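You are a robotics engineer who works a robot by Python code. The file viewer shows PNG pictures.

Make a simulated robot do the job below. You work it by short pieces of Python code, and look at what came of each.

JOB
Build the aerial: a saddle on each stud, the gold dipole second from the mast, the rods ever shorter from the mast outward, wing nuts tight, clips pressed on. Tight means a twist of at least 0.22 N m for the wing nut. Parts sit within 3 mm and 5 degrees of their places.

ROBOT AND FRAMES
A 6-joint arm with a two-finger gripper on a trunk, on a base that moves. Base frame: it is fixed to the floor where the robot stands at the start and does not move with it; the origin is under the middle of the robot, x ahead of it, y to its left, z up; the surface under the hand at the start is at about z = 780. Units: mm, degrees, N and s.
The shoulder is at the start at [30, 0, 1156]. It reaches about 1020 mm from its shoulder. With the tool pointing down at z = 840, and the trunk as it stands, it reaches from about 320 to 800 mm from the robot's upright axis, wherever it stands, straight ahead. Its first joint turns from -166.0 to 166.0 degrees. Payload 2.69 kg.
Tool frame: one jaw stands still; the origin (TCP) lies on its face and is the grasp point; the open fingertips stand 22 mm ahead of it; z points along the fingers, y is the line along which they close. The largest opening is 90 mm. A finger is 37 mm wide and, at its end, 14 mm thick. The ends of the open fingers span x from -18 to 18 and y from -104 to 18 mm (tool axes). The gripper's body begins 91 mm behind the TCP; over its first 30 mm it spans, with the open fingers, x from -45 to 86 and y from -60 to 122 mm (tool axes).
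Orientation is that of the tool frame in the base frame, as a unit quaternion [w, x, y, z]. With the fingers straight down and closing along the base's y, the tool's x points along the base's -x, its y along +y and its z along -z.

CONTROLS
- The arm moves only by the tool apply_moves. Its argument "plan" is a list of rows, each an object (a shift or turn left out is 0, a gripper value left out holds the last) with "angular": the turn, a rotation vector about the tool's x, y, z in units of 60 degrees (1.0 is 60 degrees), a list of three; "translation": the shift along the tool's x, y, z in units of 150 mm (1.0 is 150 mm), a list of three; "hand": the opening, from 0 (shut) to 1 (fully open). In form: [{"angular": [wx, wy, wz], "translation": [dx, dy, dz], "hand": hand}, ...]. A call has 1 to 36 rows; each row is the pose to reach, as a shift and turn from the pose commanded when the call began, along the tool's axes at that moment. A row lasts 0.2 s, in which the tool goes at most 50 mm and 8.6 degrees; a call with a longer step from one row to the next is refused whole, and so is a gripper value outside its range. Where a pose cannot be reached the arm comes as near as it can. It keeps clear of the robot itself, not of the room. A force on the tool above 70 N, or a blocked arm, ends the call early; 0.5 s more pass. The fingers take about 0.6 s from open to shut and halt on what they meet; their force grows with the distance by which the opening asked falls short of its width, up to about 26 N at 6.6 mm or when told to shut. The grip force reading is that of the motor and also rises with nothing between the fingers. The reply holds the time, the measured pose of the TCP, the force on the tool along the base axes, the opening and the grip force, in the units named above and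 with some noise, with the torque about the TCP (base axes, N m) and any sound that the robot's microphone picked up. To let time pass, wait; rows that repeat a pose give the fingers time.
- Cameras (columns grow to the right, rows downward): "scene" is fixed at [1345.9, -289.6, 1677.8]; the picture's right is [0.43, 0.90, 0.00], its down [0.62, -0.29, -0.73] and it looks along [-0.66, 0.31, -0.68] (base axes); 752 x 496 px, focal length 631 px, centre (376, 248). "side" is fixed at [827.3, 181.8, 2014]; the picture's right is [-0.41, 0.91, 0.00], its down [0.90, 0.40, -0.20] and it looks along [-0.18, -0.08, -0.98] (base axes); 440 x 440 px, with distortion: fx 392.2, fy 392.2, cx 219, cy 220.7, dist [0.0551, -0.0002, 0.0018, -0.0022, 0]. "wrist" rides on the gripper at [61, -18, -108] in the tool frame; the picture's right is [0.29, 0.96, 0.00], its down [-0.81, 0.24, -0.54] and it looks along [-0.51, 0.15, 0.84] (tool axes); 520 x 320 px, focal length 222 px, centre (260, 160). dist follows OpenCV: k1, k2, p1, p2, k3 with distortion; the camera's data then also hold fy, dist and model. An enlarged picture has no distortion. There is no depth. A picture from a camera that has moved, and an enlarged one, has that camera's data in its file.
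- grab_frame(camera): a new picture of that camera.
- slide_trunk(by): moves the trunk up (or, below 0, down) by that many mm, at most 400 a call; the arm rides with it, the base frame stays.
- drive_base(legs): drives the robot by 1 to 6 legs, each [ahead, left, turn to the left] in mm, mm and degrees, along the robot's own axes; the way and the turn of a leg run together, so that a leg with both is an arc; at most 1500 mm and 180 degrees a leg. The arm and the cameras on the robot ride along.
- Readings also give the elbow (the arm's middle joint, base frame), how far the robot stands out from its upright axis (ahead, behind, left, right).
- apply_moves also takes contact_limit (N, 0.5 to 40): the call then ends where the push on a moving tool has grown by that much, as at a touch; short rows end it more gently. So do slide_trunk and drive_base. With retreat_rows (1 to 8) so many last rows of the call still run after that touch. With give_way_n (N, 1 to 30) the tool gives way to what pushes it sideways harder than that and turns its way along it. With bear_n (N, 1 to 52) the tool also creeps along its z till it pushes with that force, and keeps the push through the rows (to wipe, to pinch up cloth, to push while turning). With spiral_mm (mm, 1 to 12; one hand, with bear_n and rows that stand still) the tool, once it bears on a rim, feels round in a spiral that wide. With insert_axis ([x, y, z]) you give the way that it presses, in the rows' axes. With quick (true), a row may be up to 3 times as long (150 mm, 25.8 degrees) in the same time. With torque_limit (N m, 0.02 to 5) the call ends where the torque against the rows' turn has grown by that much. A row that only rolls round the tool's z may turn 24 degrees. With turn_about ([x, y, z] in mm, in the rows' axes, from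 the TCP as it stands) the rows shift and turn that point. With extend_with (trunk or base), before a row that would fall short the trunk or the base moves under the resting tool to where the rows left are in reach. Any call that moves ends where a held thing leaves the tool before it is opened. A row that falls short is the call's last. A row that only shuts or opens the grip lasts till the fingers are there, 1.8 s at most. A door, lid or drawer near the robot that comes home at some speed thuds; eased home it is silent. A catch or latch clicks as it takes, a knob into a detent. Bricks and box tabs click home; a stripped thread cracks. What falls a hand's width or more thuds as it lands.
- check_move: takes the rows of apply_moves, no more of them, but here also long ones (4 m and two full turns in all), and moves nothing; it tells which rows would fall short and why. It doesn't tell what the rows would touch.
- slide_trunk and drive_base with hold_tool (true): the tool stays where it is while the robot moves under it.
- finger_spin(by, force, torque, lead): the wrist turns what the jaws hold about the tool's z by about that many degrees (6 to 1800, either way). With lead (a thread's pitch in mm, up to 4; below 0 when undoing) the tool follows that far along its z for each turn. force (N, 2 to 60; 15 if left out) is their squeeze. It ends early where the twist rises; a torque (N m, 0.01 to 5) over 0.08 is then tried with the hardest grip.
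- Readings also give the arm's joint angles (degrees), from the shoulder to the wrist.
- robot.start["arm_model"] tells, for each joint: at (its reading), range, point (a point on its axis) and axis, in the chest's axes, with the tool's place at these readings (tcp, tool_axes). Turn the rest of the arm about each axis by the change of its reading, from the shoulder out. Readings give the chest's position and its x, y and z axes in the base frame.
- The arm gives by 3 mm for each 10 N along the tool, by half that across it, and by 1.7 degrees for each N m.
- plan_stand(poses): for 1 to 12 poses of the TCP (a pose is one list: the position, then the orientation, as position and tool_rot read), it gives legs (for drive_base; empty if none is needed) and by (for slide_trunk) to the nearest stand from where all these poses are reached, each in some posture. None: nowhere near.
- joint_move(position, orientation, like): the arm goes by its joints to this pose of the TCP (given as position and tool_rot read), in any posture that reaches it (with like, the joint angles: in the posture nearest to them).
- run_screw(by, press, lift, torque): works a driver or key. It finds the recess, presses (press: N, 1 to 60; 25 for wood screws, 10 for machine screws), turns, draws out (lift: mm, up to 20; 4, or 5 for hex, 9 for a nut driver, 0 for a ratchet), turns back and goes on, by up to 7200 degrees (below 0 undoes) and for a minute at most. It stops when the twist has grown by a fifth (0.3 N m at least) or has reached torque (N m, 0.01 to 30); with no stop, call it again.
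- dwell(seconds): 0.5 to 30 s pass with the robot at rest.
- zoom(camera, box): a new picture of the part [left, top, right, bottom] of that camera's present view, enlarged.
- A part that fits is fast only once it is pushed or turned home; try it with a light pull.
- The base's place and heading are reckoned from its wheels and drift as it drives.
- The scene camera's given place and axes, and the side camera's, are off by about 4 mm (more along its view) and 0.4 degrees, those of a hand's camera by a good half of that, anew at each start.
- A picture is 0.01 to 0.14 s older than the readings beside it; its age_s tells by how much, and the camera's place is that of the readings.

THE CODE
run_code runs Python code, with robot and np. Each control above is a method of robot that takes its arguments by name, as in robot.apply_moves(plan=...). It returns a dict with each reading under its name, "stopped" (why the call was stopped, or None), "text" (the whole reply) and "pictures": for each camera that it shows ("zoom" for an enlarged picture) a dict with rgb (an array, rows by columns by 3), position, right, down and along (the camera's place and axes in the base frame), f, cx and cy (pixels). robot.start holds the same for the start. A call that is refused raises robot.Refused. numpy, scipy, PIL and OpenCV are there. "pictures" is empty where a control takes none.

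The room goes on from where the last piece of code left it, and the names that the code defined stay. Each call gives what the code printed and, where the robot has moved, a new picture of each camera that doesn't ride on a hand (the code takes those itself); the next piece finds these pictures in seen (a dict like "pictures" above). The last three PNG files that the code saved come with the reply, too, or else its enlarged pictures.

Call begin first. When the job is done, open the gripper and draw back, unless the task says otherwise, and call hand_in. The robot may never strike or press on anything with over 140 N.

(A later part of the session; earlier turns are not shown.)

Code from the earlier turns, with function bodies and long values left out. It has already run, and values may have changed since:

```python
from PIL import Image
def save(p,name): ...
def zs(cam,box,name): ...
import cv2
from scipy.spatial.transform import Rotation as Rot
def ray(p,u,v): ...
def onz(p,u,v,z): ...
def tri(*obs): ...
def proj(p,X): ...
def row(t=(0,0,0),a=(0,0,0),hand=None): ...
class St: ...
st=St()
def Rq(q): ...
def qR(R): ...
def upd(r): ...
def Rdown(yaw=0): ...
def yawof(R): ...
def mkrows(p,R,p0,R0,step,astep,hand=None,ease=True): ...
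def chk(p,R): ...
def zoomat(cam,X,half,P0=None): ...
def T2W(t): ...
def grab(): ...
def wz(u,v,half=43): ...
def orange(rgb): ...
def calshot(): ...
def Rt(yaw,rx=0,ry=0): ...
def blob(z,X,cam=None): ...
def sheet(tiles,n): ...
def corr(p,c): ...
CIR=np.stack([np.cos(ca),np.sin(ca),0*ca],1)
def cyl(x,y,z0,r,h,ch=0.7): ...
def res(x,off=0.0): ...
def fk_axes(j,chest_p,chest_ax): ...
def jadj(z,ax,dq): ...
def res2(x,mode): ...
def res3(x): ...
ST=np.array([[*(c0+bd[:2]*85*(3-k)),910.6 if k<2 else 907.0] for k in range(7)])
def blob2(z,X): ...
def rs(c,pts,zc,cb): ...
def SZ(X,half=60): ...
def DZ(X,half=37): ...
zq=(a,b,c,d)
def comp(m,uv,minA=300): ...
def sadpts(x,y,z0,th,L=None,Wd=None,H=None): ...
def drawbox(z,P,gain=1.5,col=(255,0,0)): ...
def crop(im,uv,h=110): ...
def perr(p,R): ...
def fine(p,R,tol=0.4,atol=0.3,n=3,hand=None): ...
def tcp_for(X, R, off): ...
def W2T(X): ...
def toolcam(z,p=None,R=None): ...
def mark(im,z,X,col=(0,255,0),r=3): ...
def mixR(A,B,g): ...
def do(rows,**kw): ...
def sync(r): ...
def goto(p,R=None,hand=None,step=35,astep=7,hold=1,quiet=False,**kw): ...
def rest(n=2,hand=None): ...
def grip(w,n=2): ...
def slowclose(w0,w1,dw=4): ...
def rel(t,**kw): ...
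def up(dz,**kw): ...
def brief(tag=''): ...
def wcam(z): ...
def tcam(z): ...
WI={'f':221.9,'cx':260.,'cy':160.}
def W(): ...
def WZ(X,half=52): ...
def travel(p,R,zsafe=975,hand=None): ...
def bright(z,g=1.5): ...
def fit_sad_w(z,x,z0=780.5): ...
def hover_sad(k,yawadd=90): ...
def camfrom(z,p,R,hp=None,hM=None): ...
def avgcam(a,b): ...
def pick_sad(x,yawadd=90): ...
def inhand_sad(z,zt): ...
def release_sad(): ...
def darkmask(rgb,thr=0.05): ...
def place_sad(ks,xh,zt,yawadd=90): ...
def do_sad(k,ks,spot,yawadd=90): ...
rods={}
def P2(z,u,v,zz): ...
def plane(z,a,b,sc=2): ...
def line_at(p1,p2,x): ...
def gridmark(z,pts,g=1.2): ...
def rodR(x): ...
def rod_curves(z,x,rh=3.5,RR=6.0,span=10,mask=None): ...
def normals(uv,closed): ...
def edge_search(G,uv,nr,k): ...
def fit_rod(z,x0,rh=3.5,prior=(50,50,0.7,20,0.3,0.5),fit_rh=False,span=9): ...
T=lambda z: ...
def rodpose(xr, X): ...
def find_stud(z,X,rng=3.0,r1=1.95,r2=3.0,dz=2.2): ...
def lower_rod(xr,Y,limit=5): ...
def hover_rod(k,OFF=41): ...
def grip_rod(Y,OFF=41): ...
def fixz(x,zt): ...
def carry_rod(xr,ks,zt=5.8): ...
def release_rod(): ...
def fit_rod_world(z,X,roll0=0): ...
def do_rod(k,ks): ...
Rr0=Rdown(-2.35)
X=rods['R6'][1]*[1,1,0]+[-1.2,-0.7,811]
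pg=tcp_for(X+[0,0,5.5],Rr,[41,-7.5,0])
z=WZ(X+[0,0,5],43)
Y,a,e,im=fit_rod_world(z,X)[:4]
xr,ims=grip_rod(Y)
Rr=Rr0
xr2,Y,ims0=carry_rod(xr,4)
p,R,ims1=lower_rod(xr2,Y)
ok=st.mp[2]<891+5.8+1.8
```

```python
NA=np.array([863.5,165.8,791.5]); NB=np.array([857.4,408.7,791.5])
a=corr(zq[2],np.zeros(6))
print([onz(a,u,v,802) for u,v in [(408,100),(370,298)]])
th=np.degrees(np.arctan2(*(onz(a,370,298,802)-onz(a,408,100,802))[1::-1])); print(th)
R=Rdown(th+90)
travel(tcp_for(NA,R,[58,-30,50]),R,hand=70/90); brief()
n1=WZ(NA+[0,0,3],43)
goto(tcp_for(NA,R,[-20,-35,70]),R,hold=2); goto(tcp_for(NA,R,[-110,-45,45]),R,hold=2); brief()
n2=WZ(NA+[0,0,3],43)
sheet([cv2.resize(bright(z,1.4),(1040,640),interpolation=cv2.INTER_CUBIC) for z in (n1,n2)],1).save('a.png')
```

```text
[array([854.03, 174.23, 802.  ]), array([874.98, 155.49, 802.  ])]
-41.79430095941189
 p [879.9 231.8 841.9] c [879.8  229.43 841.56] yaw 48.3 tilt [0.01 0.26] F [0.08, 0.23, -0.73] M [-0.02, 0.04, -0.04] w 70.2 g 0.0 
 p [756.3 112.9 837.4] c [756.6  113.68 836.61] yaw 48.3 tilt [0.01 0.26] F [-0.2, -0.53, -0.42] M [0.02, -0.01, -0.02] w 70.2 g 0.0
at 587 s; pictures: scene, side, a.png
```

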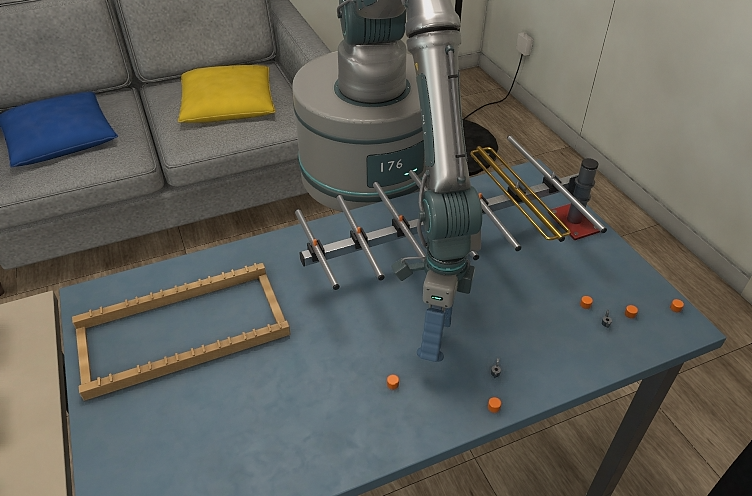

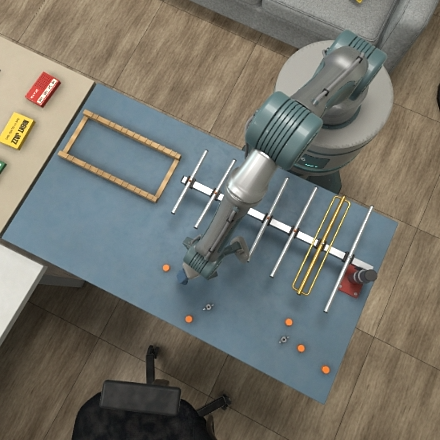

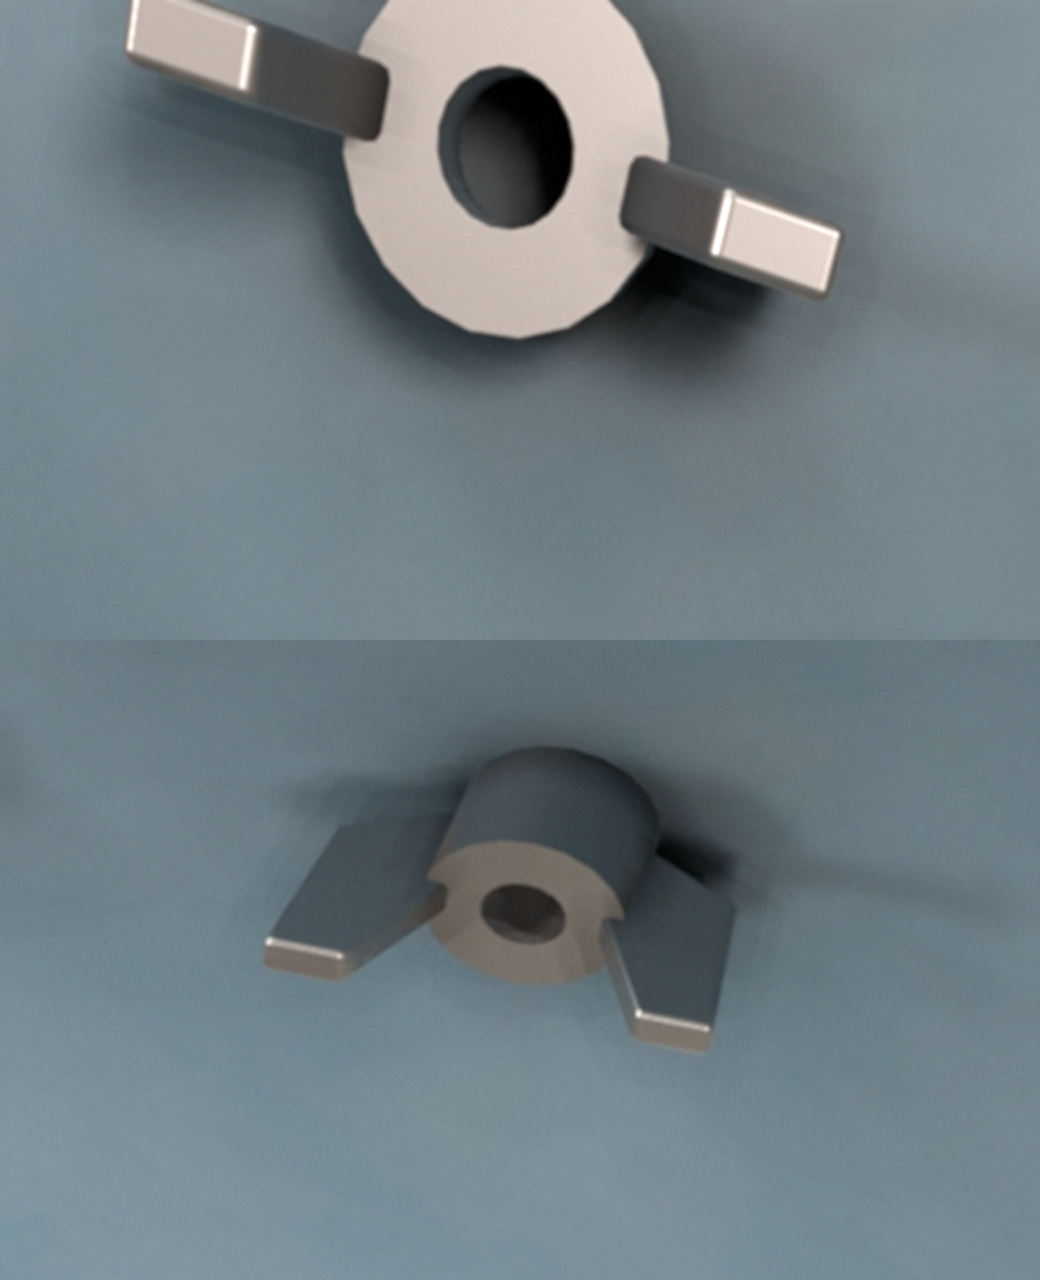

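```python
C,e=tri((n1,253,73.5),(n2,261.5,137)); print('hub top',C,e)
L1,e=tri((n1,66,12),(n2,132,(965-640)/2)); print(L1,e)
L2,e=tri((n1,418,132),(n2,355,(1048-640)/2)); print(L2,e, np.linalg.norm(L1-L2))
d=(L2-L1); d[2]=0; d/=np.linalg.norm(d); nrm=np.array([-d[1],d[0],0]); print(np.degrees(np.arctan2(d[1],d[0])))
if nrm@(n2['position']-C)<0: nrm=-nrm
def onface(u,v):
    o,r_=ray(n2,u/2,(v-640)/2); s=((C+nrm*1.5-o)@nrm)/(r_@nrm); X=o+s*r_; return round((X-C)@d,2),round(X[2]-780.3,2)
print([onface(*p) for p in [(452,815),(339,827),(266,938),(343,953),(432,882)]])
print([onface(*p) for p in [(658,853),(737,907),(712,1027),(638,1013),(612,920)]])
print('hub dia',np.linalg.norm(onz(n1,171,76,C[2])-onz(n1,335,73,C[2])),'bore',np.linalg.norm(onz(n1,219,72,C[2])-onz(n1,287,75,C[2])))
```

```text
hub top [863.72 164.37 790.67] [0.14 0.14]
[876.24 153.64 800.4 ] [0.17 0.17]
[851.01 175.66 800.13] [0.25 0.25] 33.49276673272399
138.87890180978212
[(np.float64(-7.88), np.float64(2.94)), (np.float64(-15.57), np.float64(6.59)), (np.float64(-16.67), np.float64(18.94)), (np.float64(-10.97), np.float64(18.95)), (np.float64(-7.1), np.float64(10.32))]
[(np.float64(8.65), np.float64(2.55)), (np.float64(16.08), np.float64(6.64)), (np.float64(17.05), np.float64(19.23)), (np.float64(11.36), np.float64(19.25)), (np.float64(7.05), np.float64(10.57))]
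hub dia 16.224056171994853 bore 6.709104506522025
at 587 s; pictures: none, as the robot has not moved
```

```python
WP=np.array([[8,2.8],[15.9,6.5],[17,19.6],[11.1,19.6],[6.6,10.2]])
def nutlines(c,Rn):
    # c: centre of the base; Rn: nut axes (x along wings, z up)
    out=[Rn.apply(CIR[::2]*8+[0,0,10.2])+c,Rn.apply(CIR[::2]*3.35+[0,0,10.2])+c,Rn.apply(CIR[::2]*8)+c]
    for s in (1,-1):
        out.append(Rn.apply([[s*11.1,1.5,19.6],[s*17,1.5,19.6],[s*17,-1.5,19.6],[s*11.1,-1.5,19.6]])+c)
        for t in (1.5,-1.5): out.append(Rn.apply([[s*a,t,b] for a,b in WP])+c)
    return out
def drawnut(z,c,Rn,g=1.4,sc=2):
    im=cv2.resize(bright(z,g),None,fx=sc,fy=sc,interpolation=cv2.INTER_CUBIC)
    for P in nutlines(np.array(c,float),Rn):
        cv2.polylines(im,[np.round(((proj(z,P)+0.5)*sc-0.5)*16).astype(np.int32)],True,(255,0,0),1,cv2.LINE_AA,4)
    return im
cA=np.array([863.7,164.4,780.4]); thA=138.9
R=Rdown(thA-90); pg=tcp_for([cA[0],cA[1],804.5],R,[0,-19,0])
goto(st.cp+[0,0,15],R,hold=0); goto(pg+[0,0,40],R,hand=44/90,hold=0); goto(pg+[0,0,25],R,hold=2)
i0=drawnut(WZ(cA+[0,0,10],55),cA,Rot.from_euler('z',thA,degrees=True))
goto(pg,R,step=4,hold=2,contact_limit=4); brief()
z=WZ(cA+[0,0,10],55); i1=drawnut(z,cA,Rot.from_euler('z',thA,degrees=True))
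sheet([i0,i1],1).save('a.png')
```

```text
p [850.2 178.2 804.8] c [849.48 177.05 804.54] yaw 48.8 tilt [0.06 0.15] F [0.09, 0.06, 0.03] M [0.0, 0.02, -0.02] w 43.7 g 0.1
at 592 s; pictures: scene, side, a.png
```

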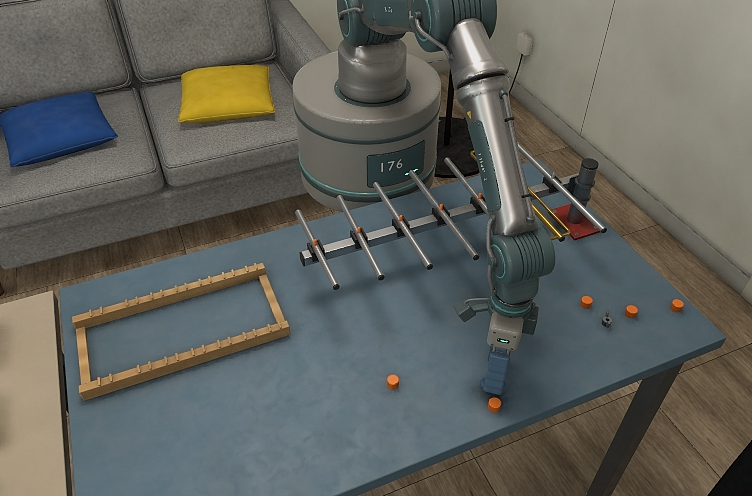

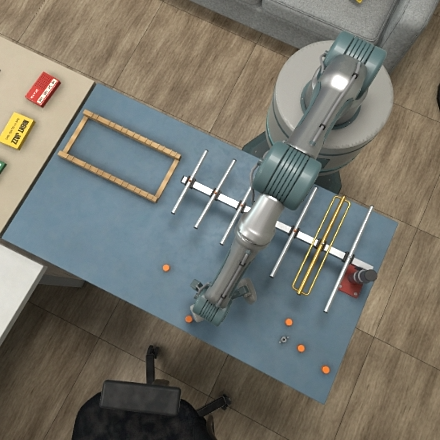

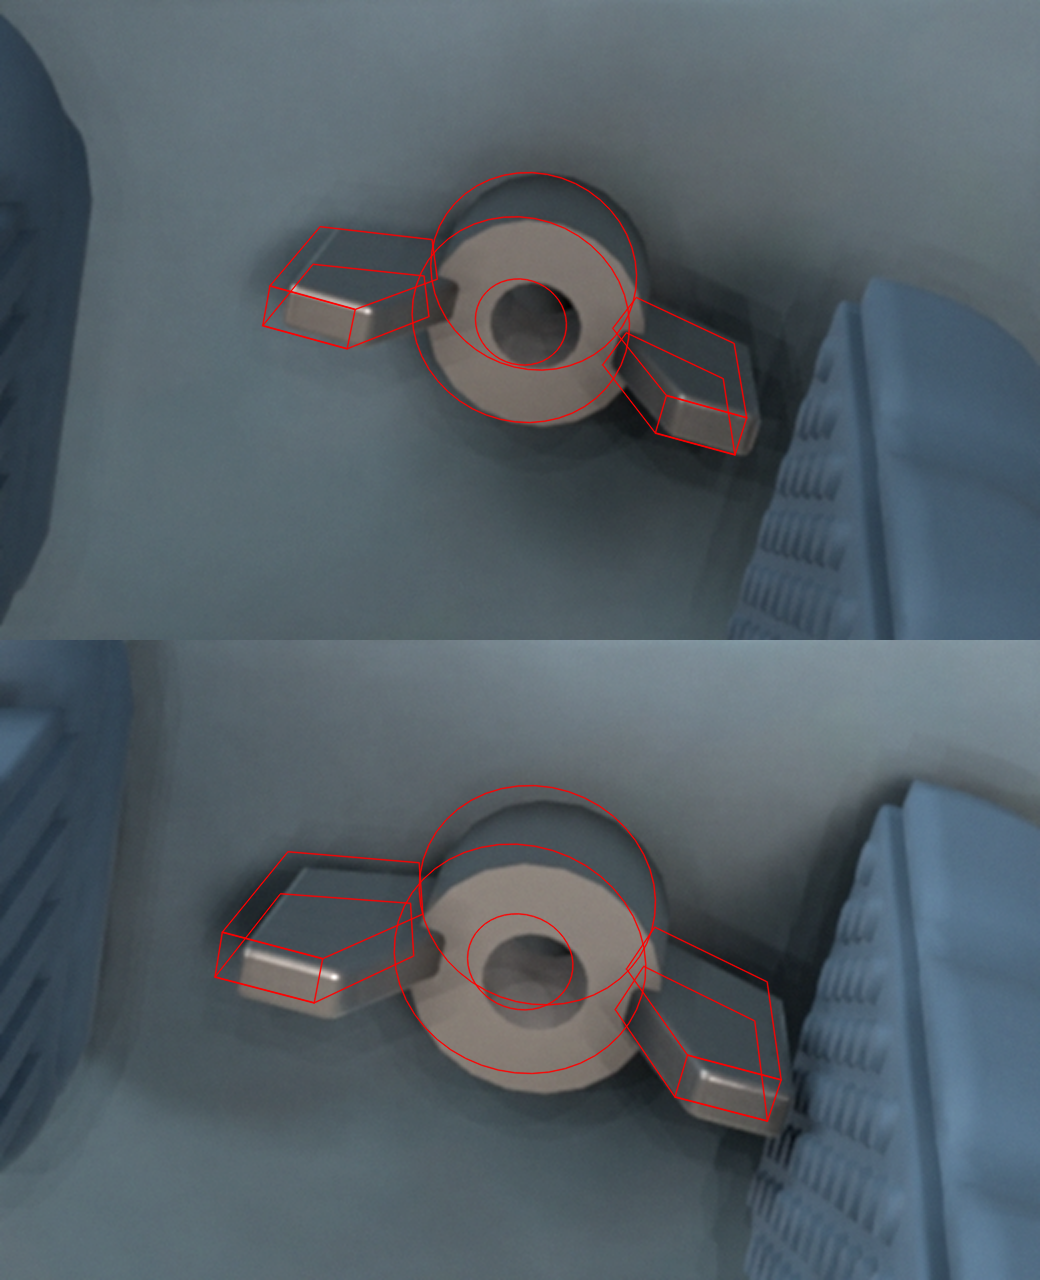

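```python
slowclose(44,22,dw=3.1); brief('gripped')
zg=tcam(WZ(cA+[0,0,10],55))
up(40,step=5,hold=3); brief()
zh=tcam(WZ(T2W([0,-17,14]),55))
Rn0=Rot.from_matrix(np.array([[0,1,0],[1,0,0],[0,0,-1.]]))  # nut x along tool y, nut z up
sheet([drawnut(z,[-1,-16.5,24.2],Rn0) for z in (zg,zh)],1).save('a.png'); save(SZ(T2W([0,-17,14]),30),'b.png')
```

```text
gripped p [849.4 176.5 803.8] c [849.48 177.05 804.54] yaw 49.2 tilt [0.1  0.05] F [0.06, -0.26, 0.09] M [0.01, 0.02, -0.02] w 32.0 g 25.7 
 p [850.8 177.2 844.1] c [849.64 177.07 844.48] yaw 49.2 tilt [0.21 0.1 ] F [0.18, 0.1, -0.21] M [0.02, 0.01, -0.03] w 32.0 g 25.0
at 597 s; pictures: scene, side, a.png, b.png
```

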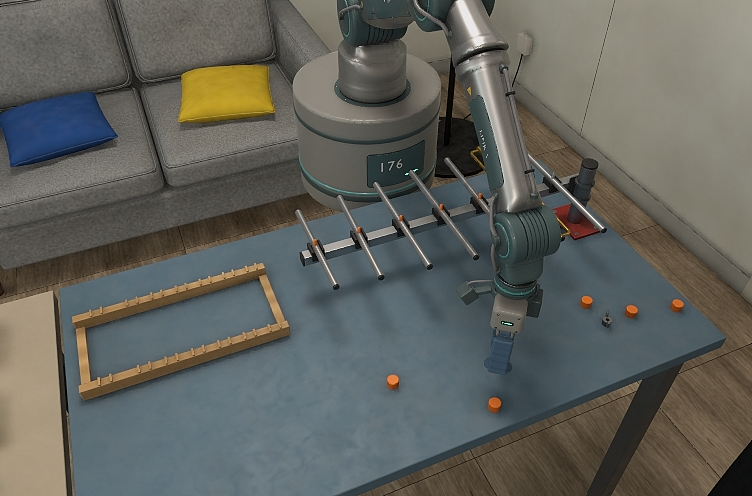

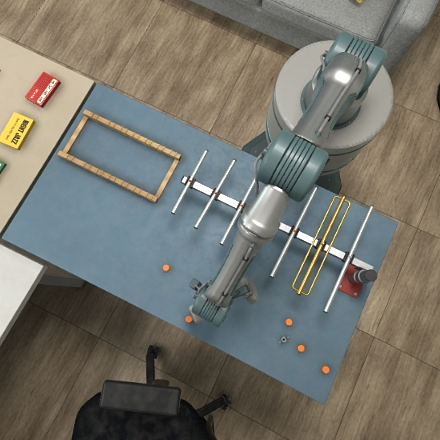

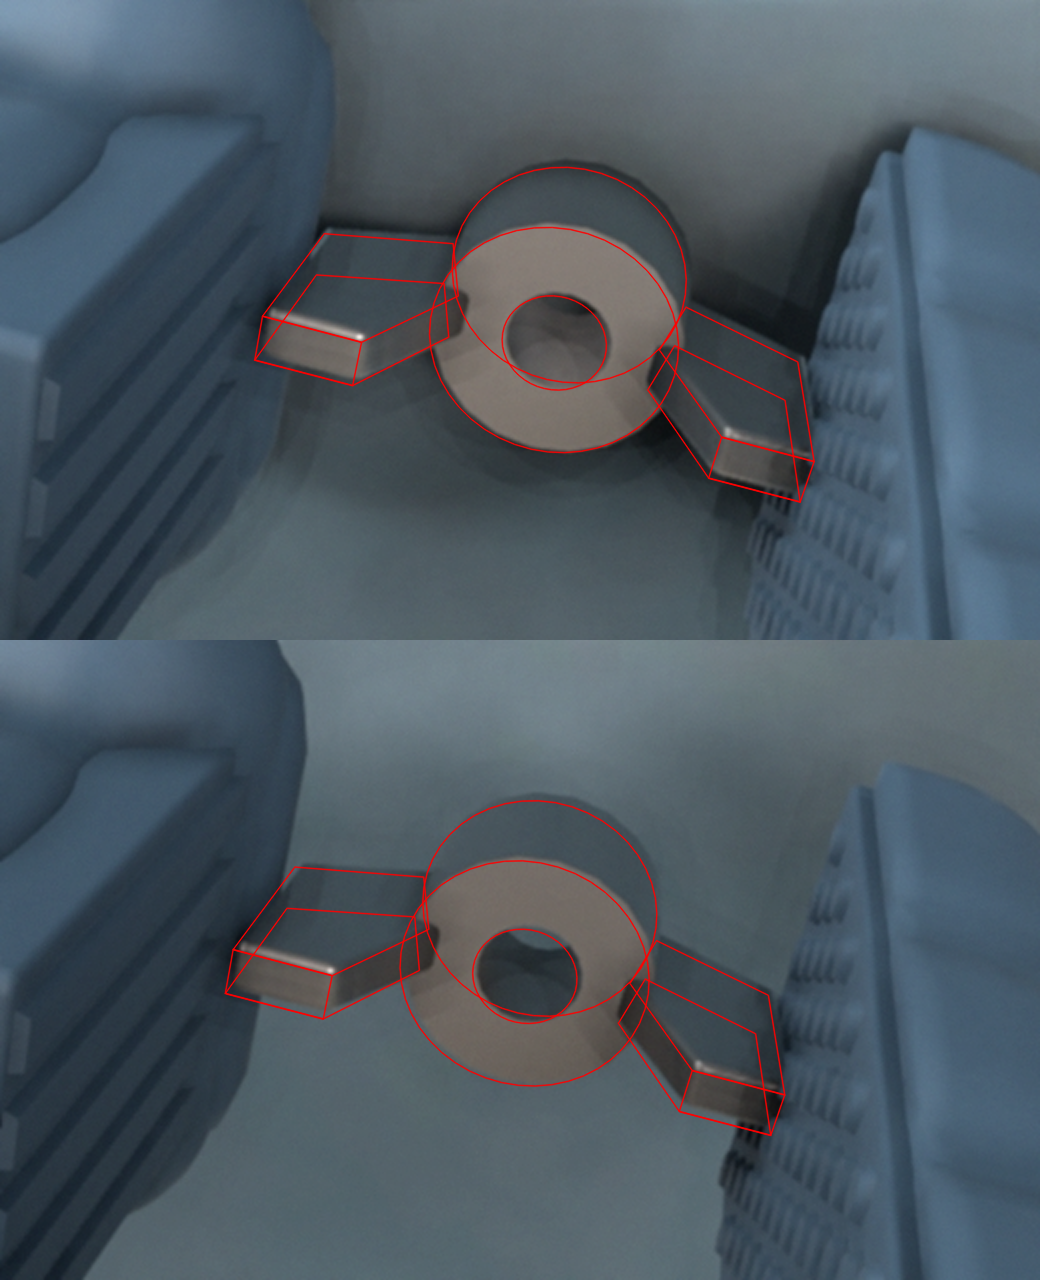

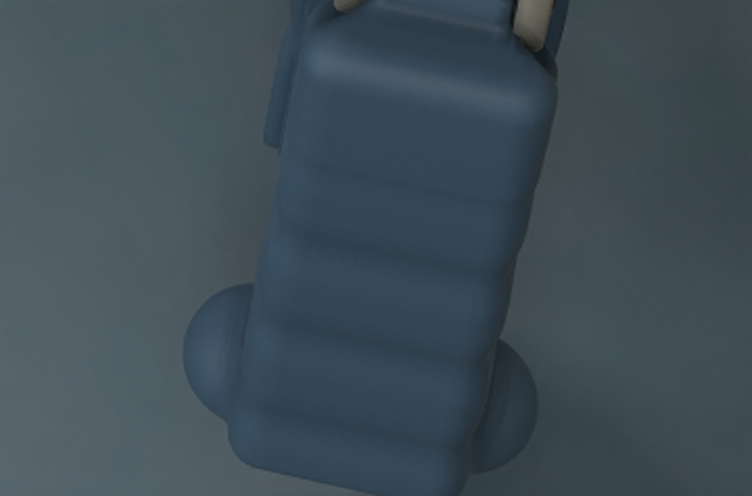

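```python
cn=np.array([-0.75,-16.35,24.2])
Rn_=Rdown(90)
p=tcp_for(ST[1]+[0,0,4],Rn_,cn+[16,0,0])
travel(p,Rn_,zsafe=985); brief()
z=WZ(ST[1],43); Y,im=find_stud(z,ST[1]); print(Y-ST[1],W2T(Y))
zh=tcam(WZ(T2W([0,-17,14]),55))
sheet([cv2.resize(im,(1040,640)),drawnut(zh,cn,Rn0)],1).save('a.png')
```

```text
p [551.1 406.6 940.9] c [551.4  406.19 939.93] yaw 89.9 tilt [-0.16  0.  ] F [0.39, -0.1, -0.39] M [0.01, 0.01, 0.01] w 32.0 g 25.7 
[-0.4  -0.85  0.  ] [ 16.31 -16.16  28.7 ]
at 602 s; pictures: scene, side, a.png
```

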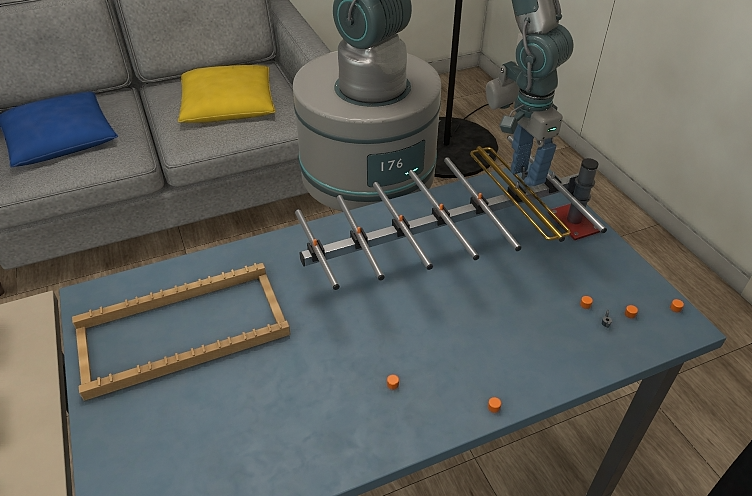

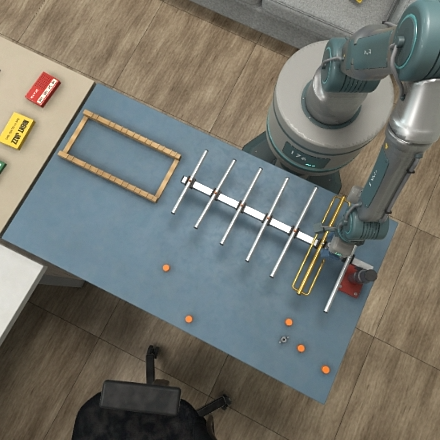

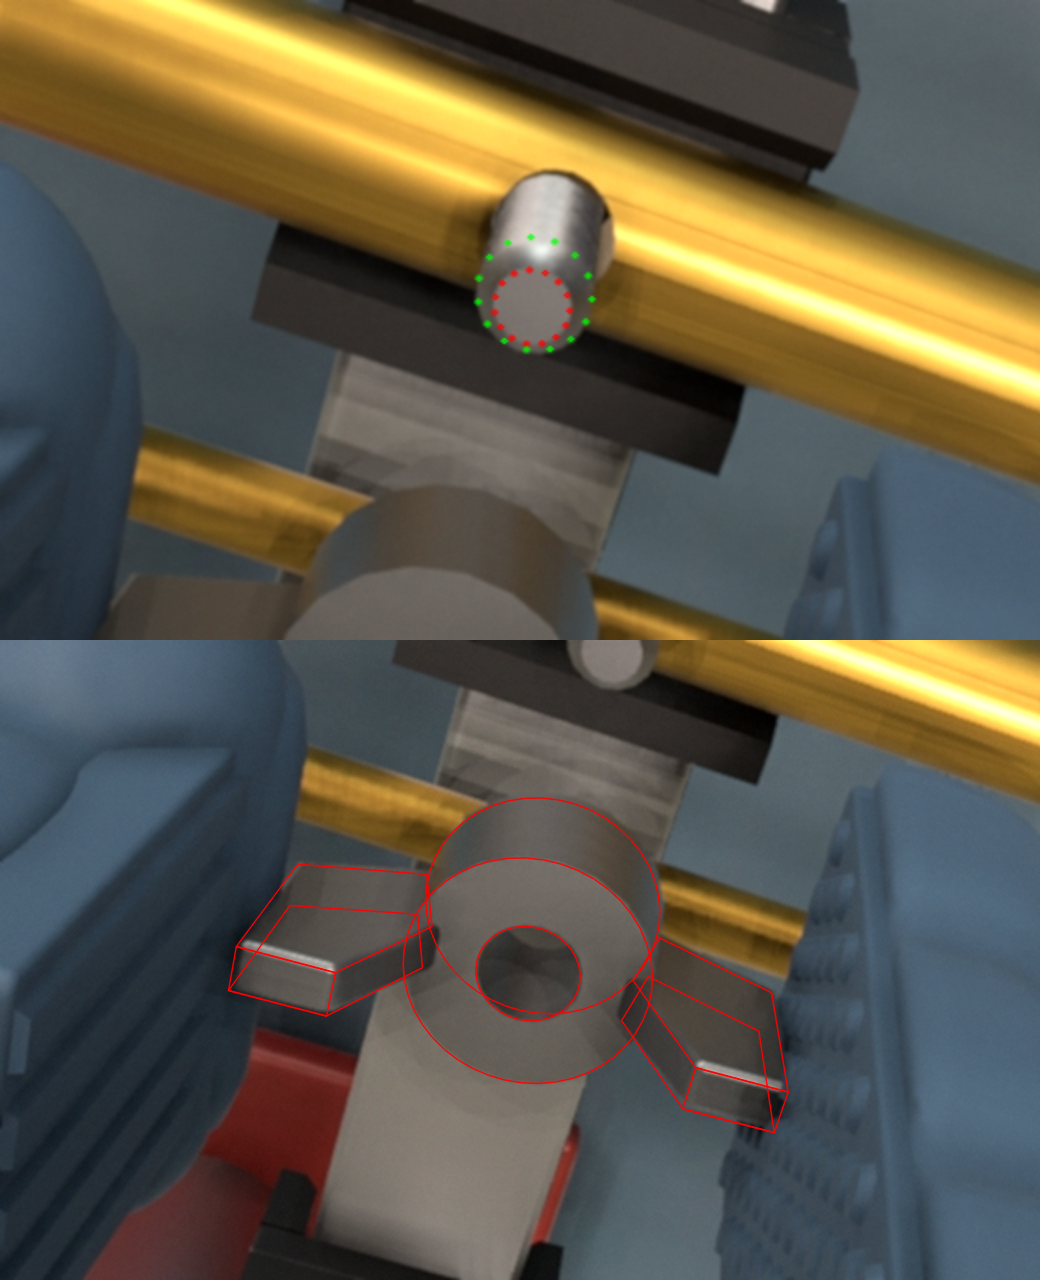

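```python
d=W2T(Y)-cn; d[2]=1.5; rel(d,step=5,hold=2); brief('above')
z0c=st.cp[2]
r=rel([0,0,14],step=1,hold=1,contact_limit=4,quiet=True); brief('touch'); print(r['text'])
rest(4); brief()
print('nut base z',st.mp[2]-cn[2])
zh=tcam(WZ(T2W([0,-17,14]),55)); Image.fromarray(drawnut(zh,cn,Rn0)).save('a.png'); save(SZ(ST[1],30),'b.png')
```

```text
above p [552.6 389.1 938.7] c [551.38 389.12 938.46] yaw 89.9 tilt [-0.16  0.  ] F [-0.22, -0.09, -0.36] M [-0.03, -0.01, 0.0] w 32.0 g 25.7 
touch p [550.4 389.1 935.6] c [551.38 389.12 935.6 ] yaw 89.9 tilt [0. 0.] F [1.3, 0.1, 1.5] M [0.01, 0.02, -0.05] w 32.0 g 24.4 STOP
clock: 605.6
position: [550.4, 389.1, 935.6]
tool_rot: [0.0, -0.707, 0.708, 0.0]
force: [1.3, 0.1, 1.5]
moment: [0.01, 0.02, -0.05]
width: 32.0
grasp_force: 24.4
joint angles: [-20.4, 22.8, 0.0, 131.5, 0.1, 25.6, -69.6]
elbow: [366.1, 321.1, 1494.7]
joints allow a turn about the tool's z of: [240.0, -100.0]
trunk travel left (down, up): [-205.0, 335.0]
robot x, y, heading: [152.7, 248.6, 0.0]
stands out: [459.0, 270.0, 270.0, 270.0]
chest position: [154.5, 251.0, 1136.1]
chest axes: [[1.0, 0.0039, -0.0023], [-0.0039, 1.0, -0.0007], [0.0023, 0.0007, 1.0]]
stopped in row 7: the force on the tool changed by as much as was asked; the commanded pose now lies on the row's line, as far along as the tool got
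 p [550.4 389.1 935.6] c [551.38 389.12 935.6 ] yaw 89.9 tilt [0. 0.] F [0.42, -0.11, 0.94] M [0.01, -0.02, 0.03] w 32.0 g 25.5 
nut base z 911.4
at 606 s; pictures: scene, side, a.png, b.png
```

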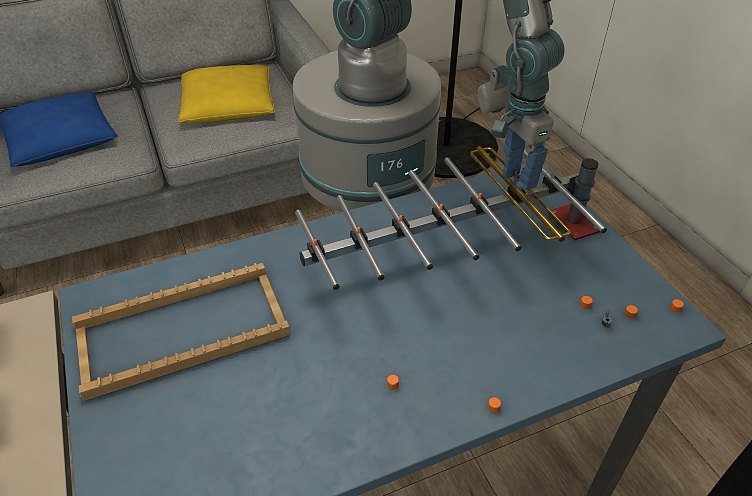

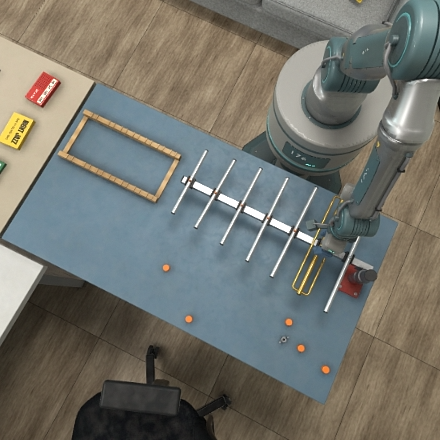

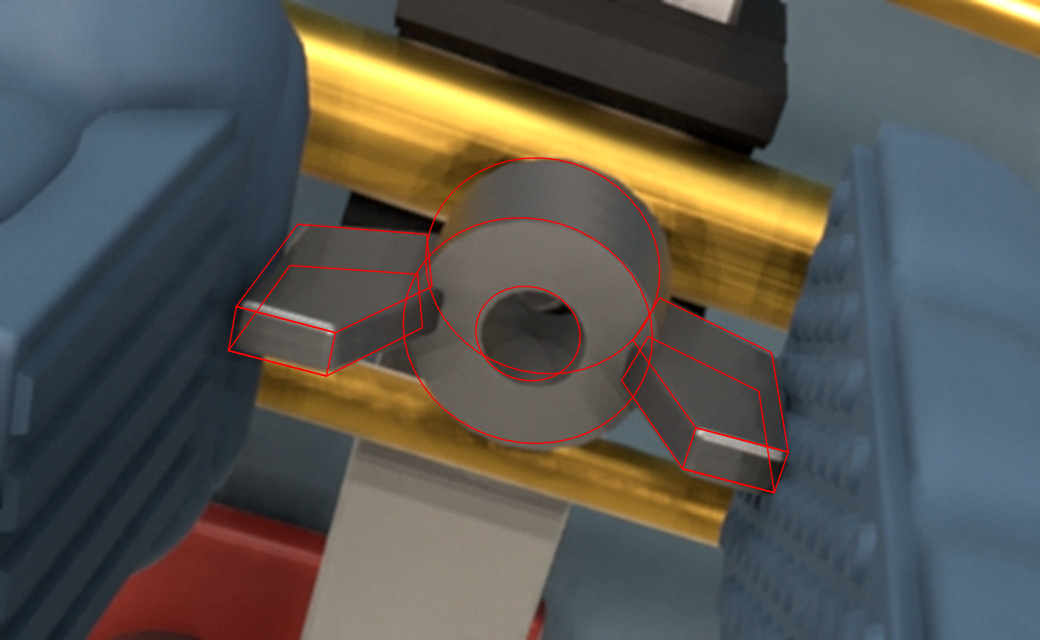

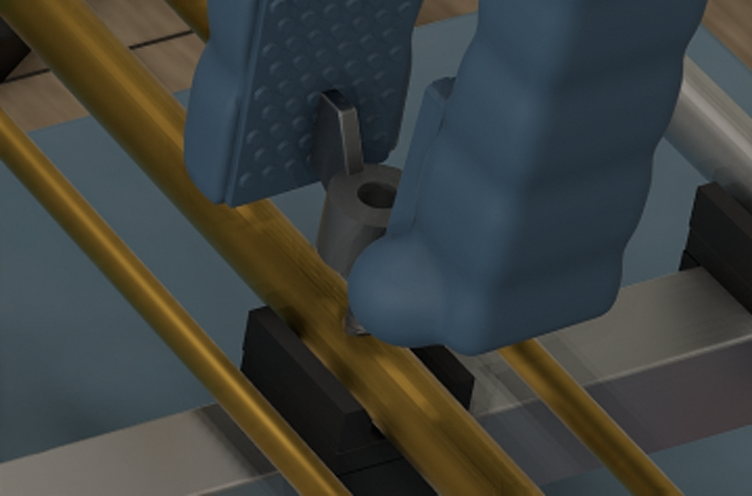

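```python
z=tcam(WZ(T2W([0,-17,16]),43)); 
im=cv2.resize(bright(z,2.2)[60:260,160:360],None,fx=4,fy=4,interpolation=cv2.INTER_CUBIC)
def poly(im,z,P,col,sc=4,o=(160,60)): cv2.polylines(im,[np.round(((proj(z,P)-o+0.5)*sc-0.5)*16).astype(np.int32)],True,col,1,cv2.LINE_AA,4)
im2=im.copy()
poly(im2,z,CIR*3.35+cn,(255,0,0)); poly(im2,z,CIR*3.35+cn-[0,0,10.2],(255,0,0)); poly(im2,z,CIR*1.95+cn,(0,255,0))
sheet([im,im2],2).save('a.png')
```

```text
at 606 s; pictures: a.png
```

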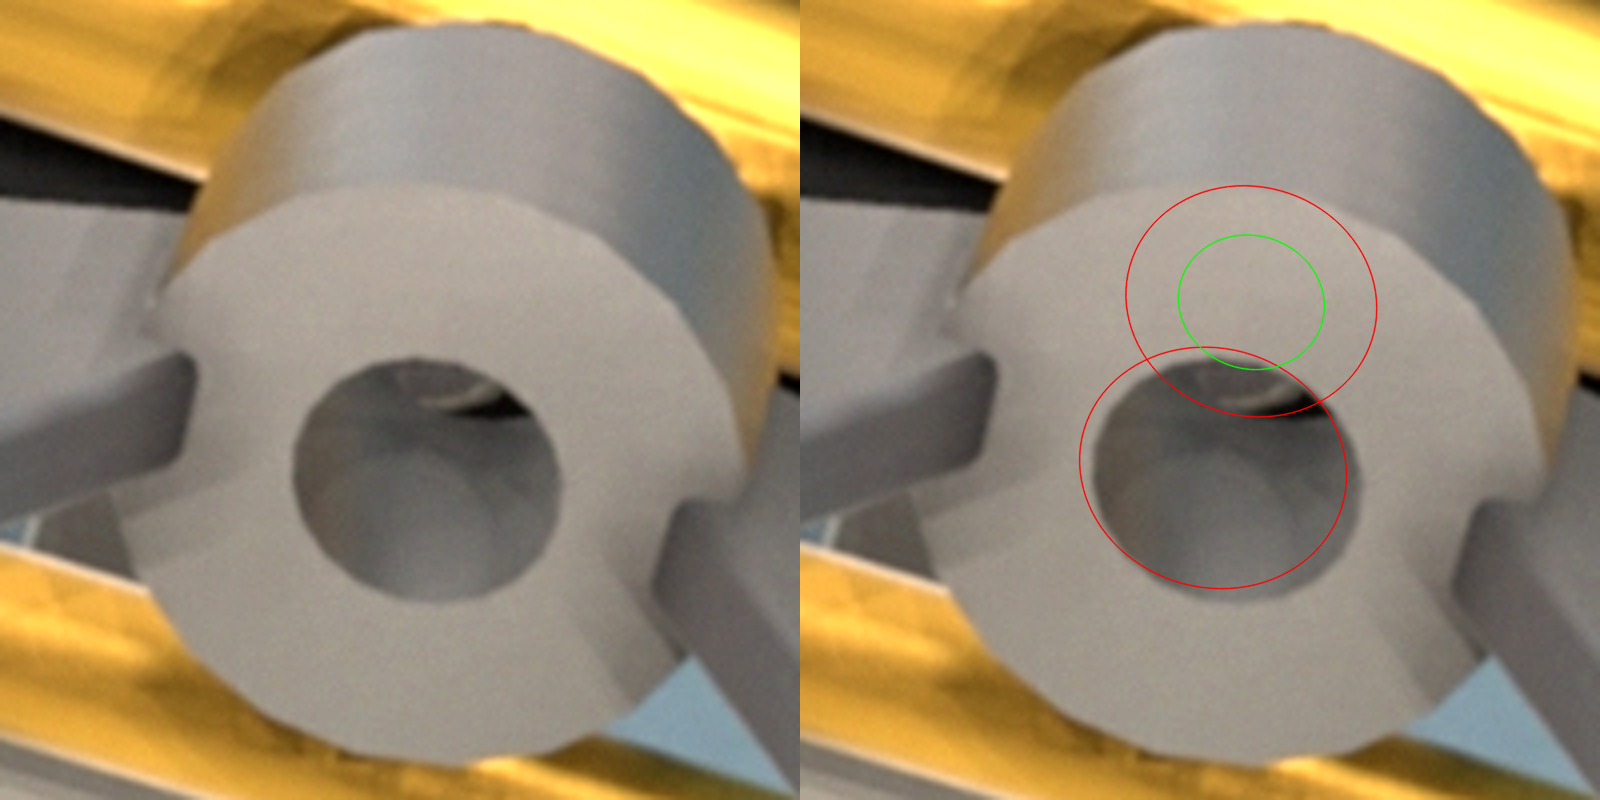

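```python
def boreview(g=2.2):
    z=tcam(wz(*proj(tcam(WI),[0,-17,16]),43))
    im=cv2.resize(bright(z,g)[60:260,130:390],None,fx=2,fy=2,interpolation=cv2.INTER_CUBIC)
    poly(im,z,CIR*3.35+cn-[0,0,10.2],(255,0,0),2,(130,60)); return im
ims=[]
rel([-0.3,-0.7,-1.5],hold=2); brief('shifted'); ims.append(boreview())
for i in range(4):
    rel([0,0,1.0],hold=4); brief('press%d'%i); ims.append(boreview())
    if st.r['mean force'][2]>4.5: break
sheet(ims,3).save('a.png')
```

```text
shifted p [552.1 388.9 936.7] c [552.08 389.25 936.97] yaw 89.9 tilt [0. 0.] F [-0.27, 0.03, 0.02] M [-0.01, 0.0, -0.02] w 32.0 g 24.5 
press0 p [552.6 388.5 935.9] c [552.08 389.25 935.97] yaw 89.9 tilt [-0.16  0.  ] F [-0.06, -0.05, -0.14] M [0.01, -0.05, 0.0] w 32.0 g 25.1 
press1 p [551.2 390.  934.5] c [552.08 389.25 934.97] yaw 89.9 tilt [-0.08  0.08] F [0.26, -0.32, 1.85] M [0.06, -0.05, -0.01] w 32.0 g 24.8 
press2 p [551.4 389.9 934.4] c [552.08 389.25 933.97] yaw 89.9 tilt [-0.08  0.08] F [-1.12, 0.39, 3.72] M [0.03, -0.03, 0.01] w 32.0 g 24.7 
press3 p [552.3 388.4 935.9] c [552.08 389.25 932.97] yaw 90.0 tilt [0.16 0.16] F [0.49, -0.33, 5.37] M [0.02, -0.09, 0.0] w 31.6 g 24.7
at 612 s; pictures: scene, side, a.png
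```

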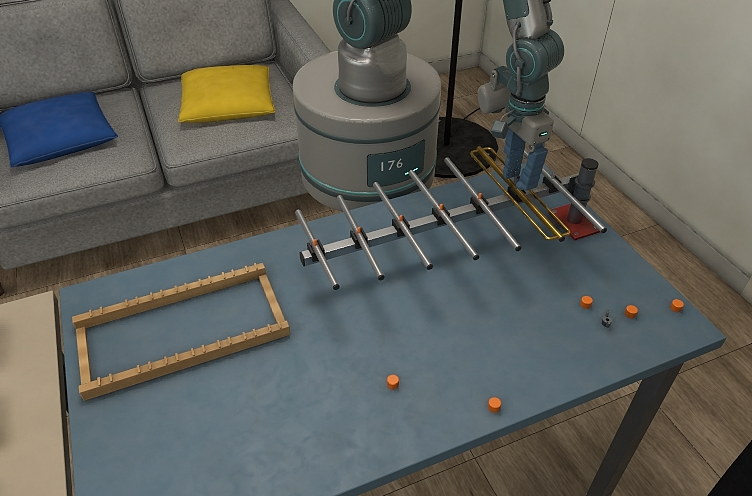

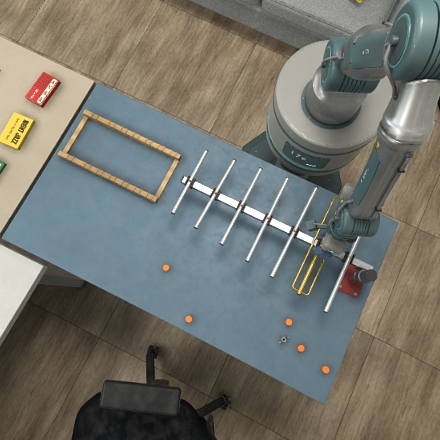

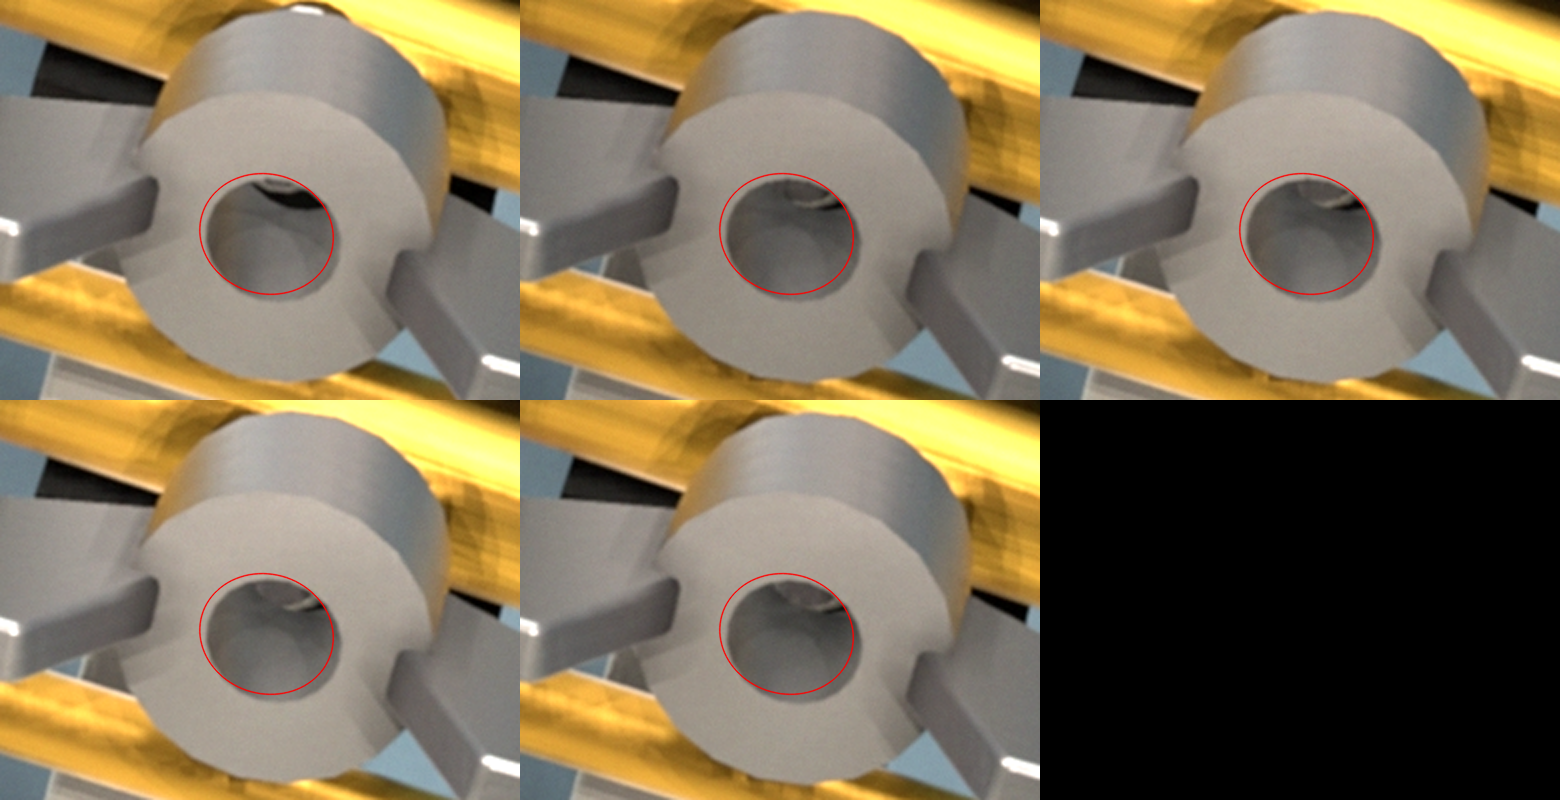

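```python
def do_raw(rows,**kw):
    # as do(), but with no blending of readings into the tracked pose
    cp,cR=st.cp.copy(),st.cR; n=st.n
    r=do(rows,**kw)
    if not r['stopped']:
        st.cp=cp+cR.apply(np.array(rows[-1]['translation'])*150); st.cR=cR*Rot.from_rotvec(np.radians(np.array(rows[-1]['angular'])*60)); st.n=n
    return r
def turnrows(ang,c,dz=0,astep=8,hand=None,hold=0,shift=(0,0,0)):
    n=int(np.ceil(abs(ang)/astep)); c=np.array([c[0],c[1],0.]); rows=[]
    for i in range(1,n+1):
        a=ang*i/n; t=c-Rot.from_euler('z',a,degrees=True).apply(c)+[0,0,dz*i/n]+np.array(shift)*i/n
        rows.append(row(t,[0,0,a],hand))
    return rows+[rows[-1]]*hold
def twist(c):
    r=st.r; F=np.array(r.get('mean force',r['force'])); M=np.array(r['moment'])
    arm=-st.mR.apply([c[0],c[1],0])/1000
    return (M+np.cross(arm,F))[2]
ca_=np.array([-0.95,-16.0])
ims=[]
for i in range(5):
    r=do_raw(turnrows(45,ca_,astep=7.5,hold=4),torque_limit=0.15); brief('t%d'%i); print('  twist %.3f'%twist(ca_),'F tool',st.mR.inv().apply(r.get('mean force',r['force'])),r['stopped'])
    ims.append(boreview())
    if r['stopped']: break
sheet(ims,3).save('a.png')
```

```text
t0 p [556.9 400.2 931.8] c [556.11 400.84 932.96] yaw 45.2 tilt [-0.12 -0.3 ] F [1.04, 0.87, 0.17] M [0.02, -0.06, 0.05] w 31.6 g 24.4 
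  twist 0.029 F tool [-1.35 -0.12 -0.18] None
t1 p [566.3 406.8 931.4] c [567.14 406.19 932.96] yaw 0.3 tilt [ 0.12 -0.46] F [0.89, -0.7, -0.8] M [0.01, -0.02, 0.03] w 31.6 g 24.5 
  twist 0.016 F tool [-0.88 -0.7   0.81] None
t2 p [578.1 402.2 933.4] c [578.73 402.17 932.95] yaw -44.7 tilt [-0.13 -0.32] F [0.15, -0.38, -0.44] M [0.0, -0.02, -0.01] w 31.6 g 24.7 
  twist -0.016 F tool [-0.37 -0.16  0.44] None
t3 p [584.1 391.4 932.4] c [584.08 391.13 932.95] yaw -89.7 tilt [-0.08 -0.08] F [-0.58, -0.15, -0.17] M [0.02, 0.03, 0.03] w 31.6 g 24.6 
  twist 0.028 F tool [-0.15 -0.58  0.17] None
t4 p [579.2 379.2 932.3] c [580.06 379.54 932.95] yaw -134.7 tilt [-0.26  0.02] F [-0.33, 0.16, -0.29] M [0.04, 0.02, 0.02] w 31.6 g 24.6 
  twist 0.018 F tool [-0.12 -0.35  0.29] None
at 622 s; pictures: scene, side, a.png
```

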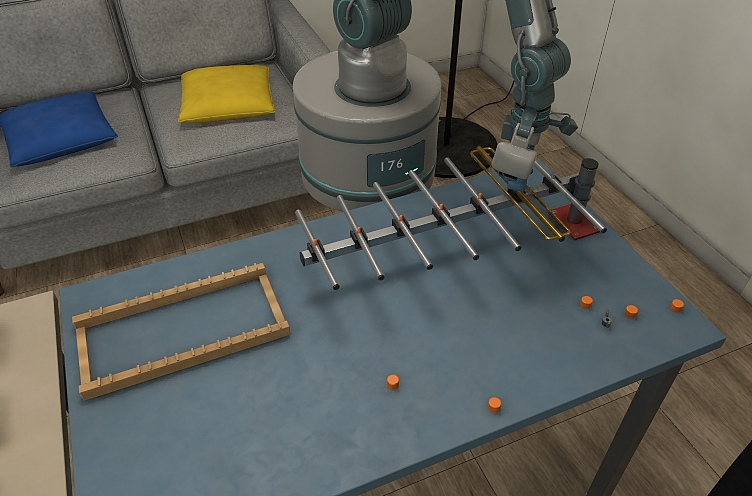

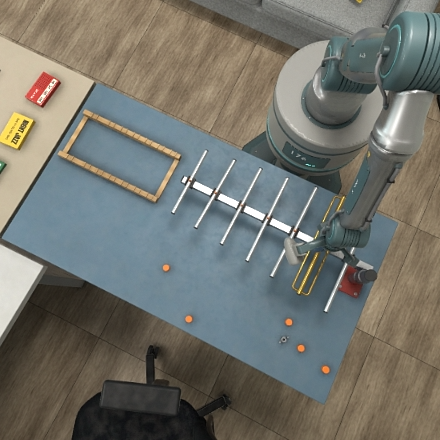

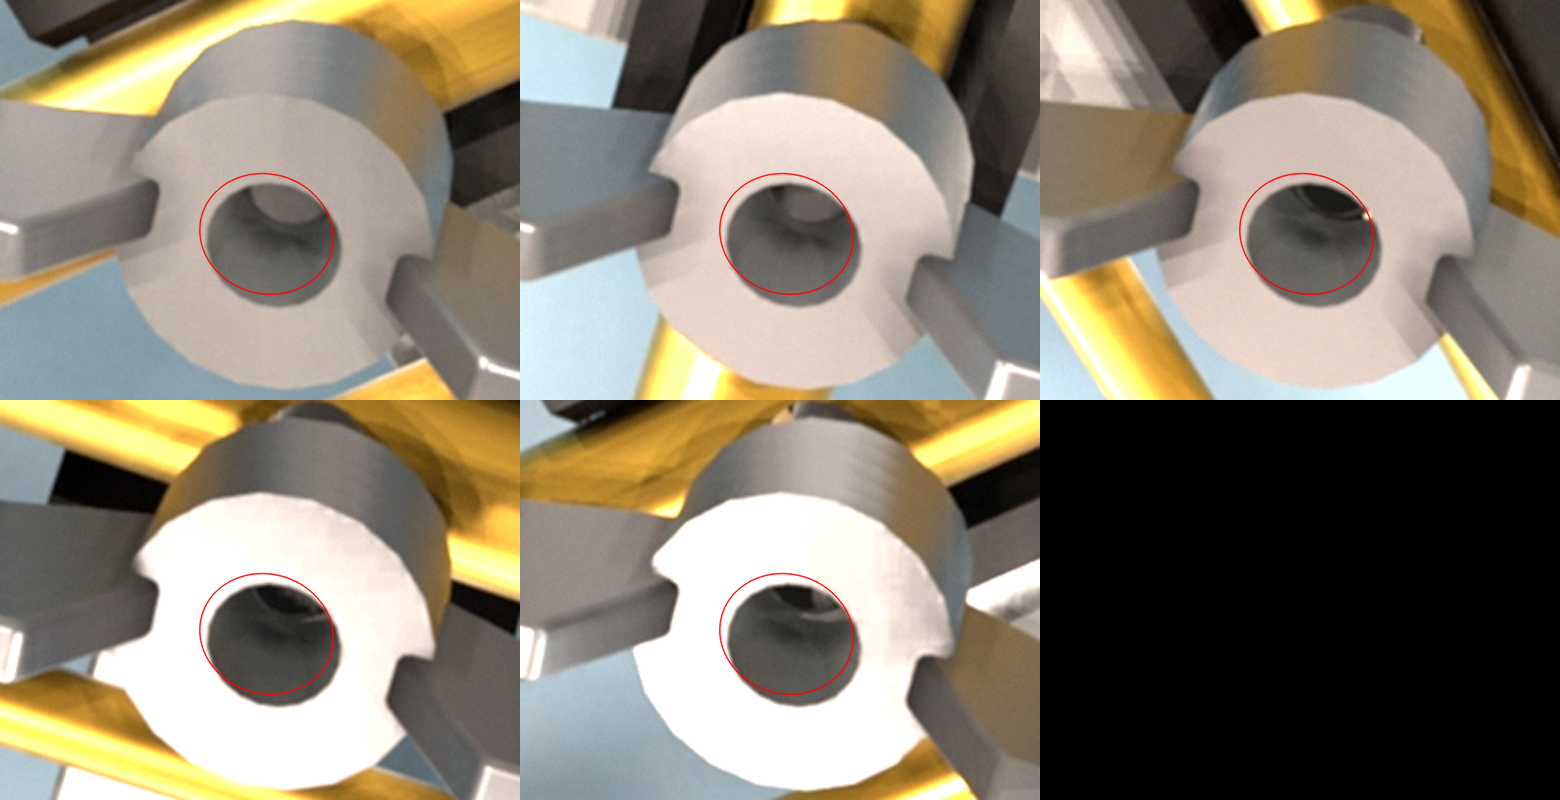

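```python
ims=[boreview(1.5)]
for dz in (-1,-1,2,1,1):
    do_raw([row([0,0,dz])]*5); brief('dz%+d'%dz); ims.append(boreview(1.5))
    if abs(st.r['mean force'][2])>5: break
sheet(ims,3).save('a.png'); save(SZ(ST[1],30),'b.png')
```

```text
dz-1 p [579.2 379.3 932.7] c [580.06 379.54 933.95] yaw -134.7 tilt [-0.32 -0.13] F [-1.8, 1.34, -1.01] M [0.05, -0.01, 0.02] w 31.7 g 24.9 
dz-1 p [579.7 378.8 934. ] c [580.06 379.54 934.95] yaw -134.7 tilt [-0.32 -0.13] F [-2.3, 1.34, -1.13] M [0.01, 0.02, -0.02] w 31.7 g 24.9 
dz+2 p [580.3 379.4 934.3] c [580.06 379.54 932.95] yaw -134.7 tilt [-0.36 -0.03] F [-2.77, 1.34, 0.93] M [0.02, 0.03, 0.02] w 31.7 g 24.4 
dz+1 p [580.5 379.5 931. ] c [580.06 379.54 931.95] yaw -134.7 tilt [-0.36 -0.03] F [-2.77, 1.33, 0.43] M [0.01, 0.05, 0.01] w 31.7 g 25.4 
dz+1 p [579.8 380.7 931.5] c [580.06 379.54 930.95] yaw -134.7 tilt [-0.36 -0.03] F [-2.98, 1.31, 0.49] M [0.06, 0.06, 0.03] w 31.7 g 24.6
at 628 s; pictures: scene, side, a.png, b.png
```

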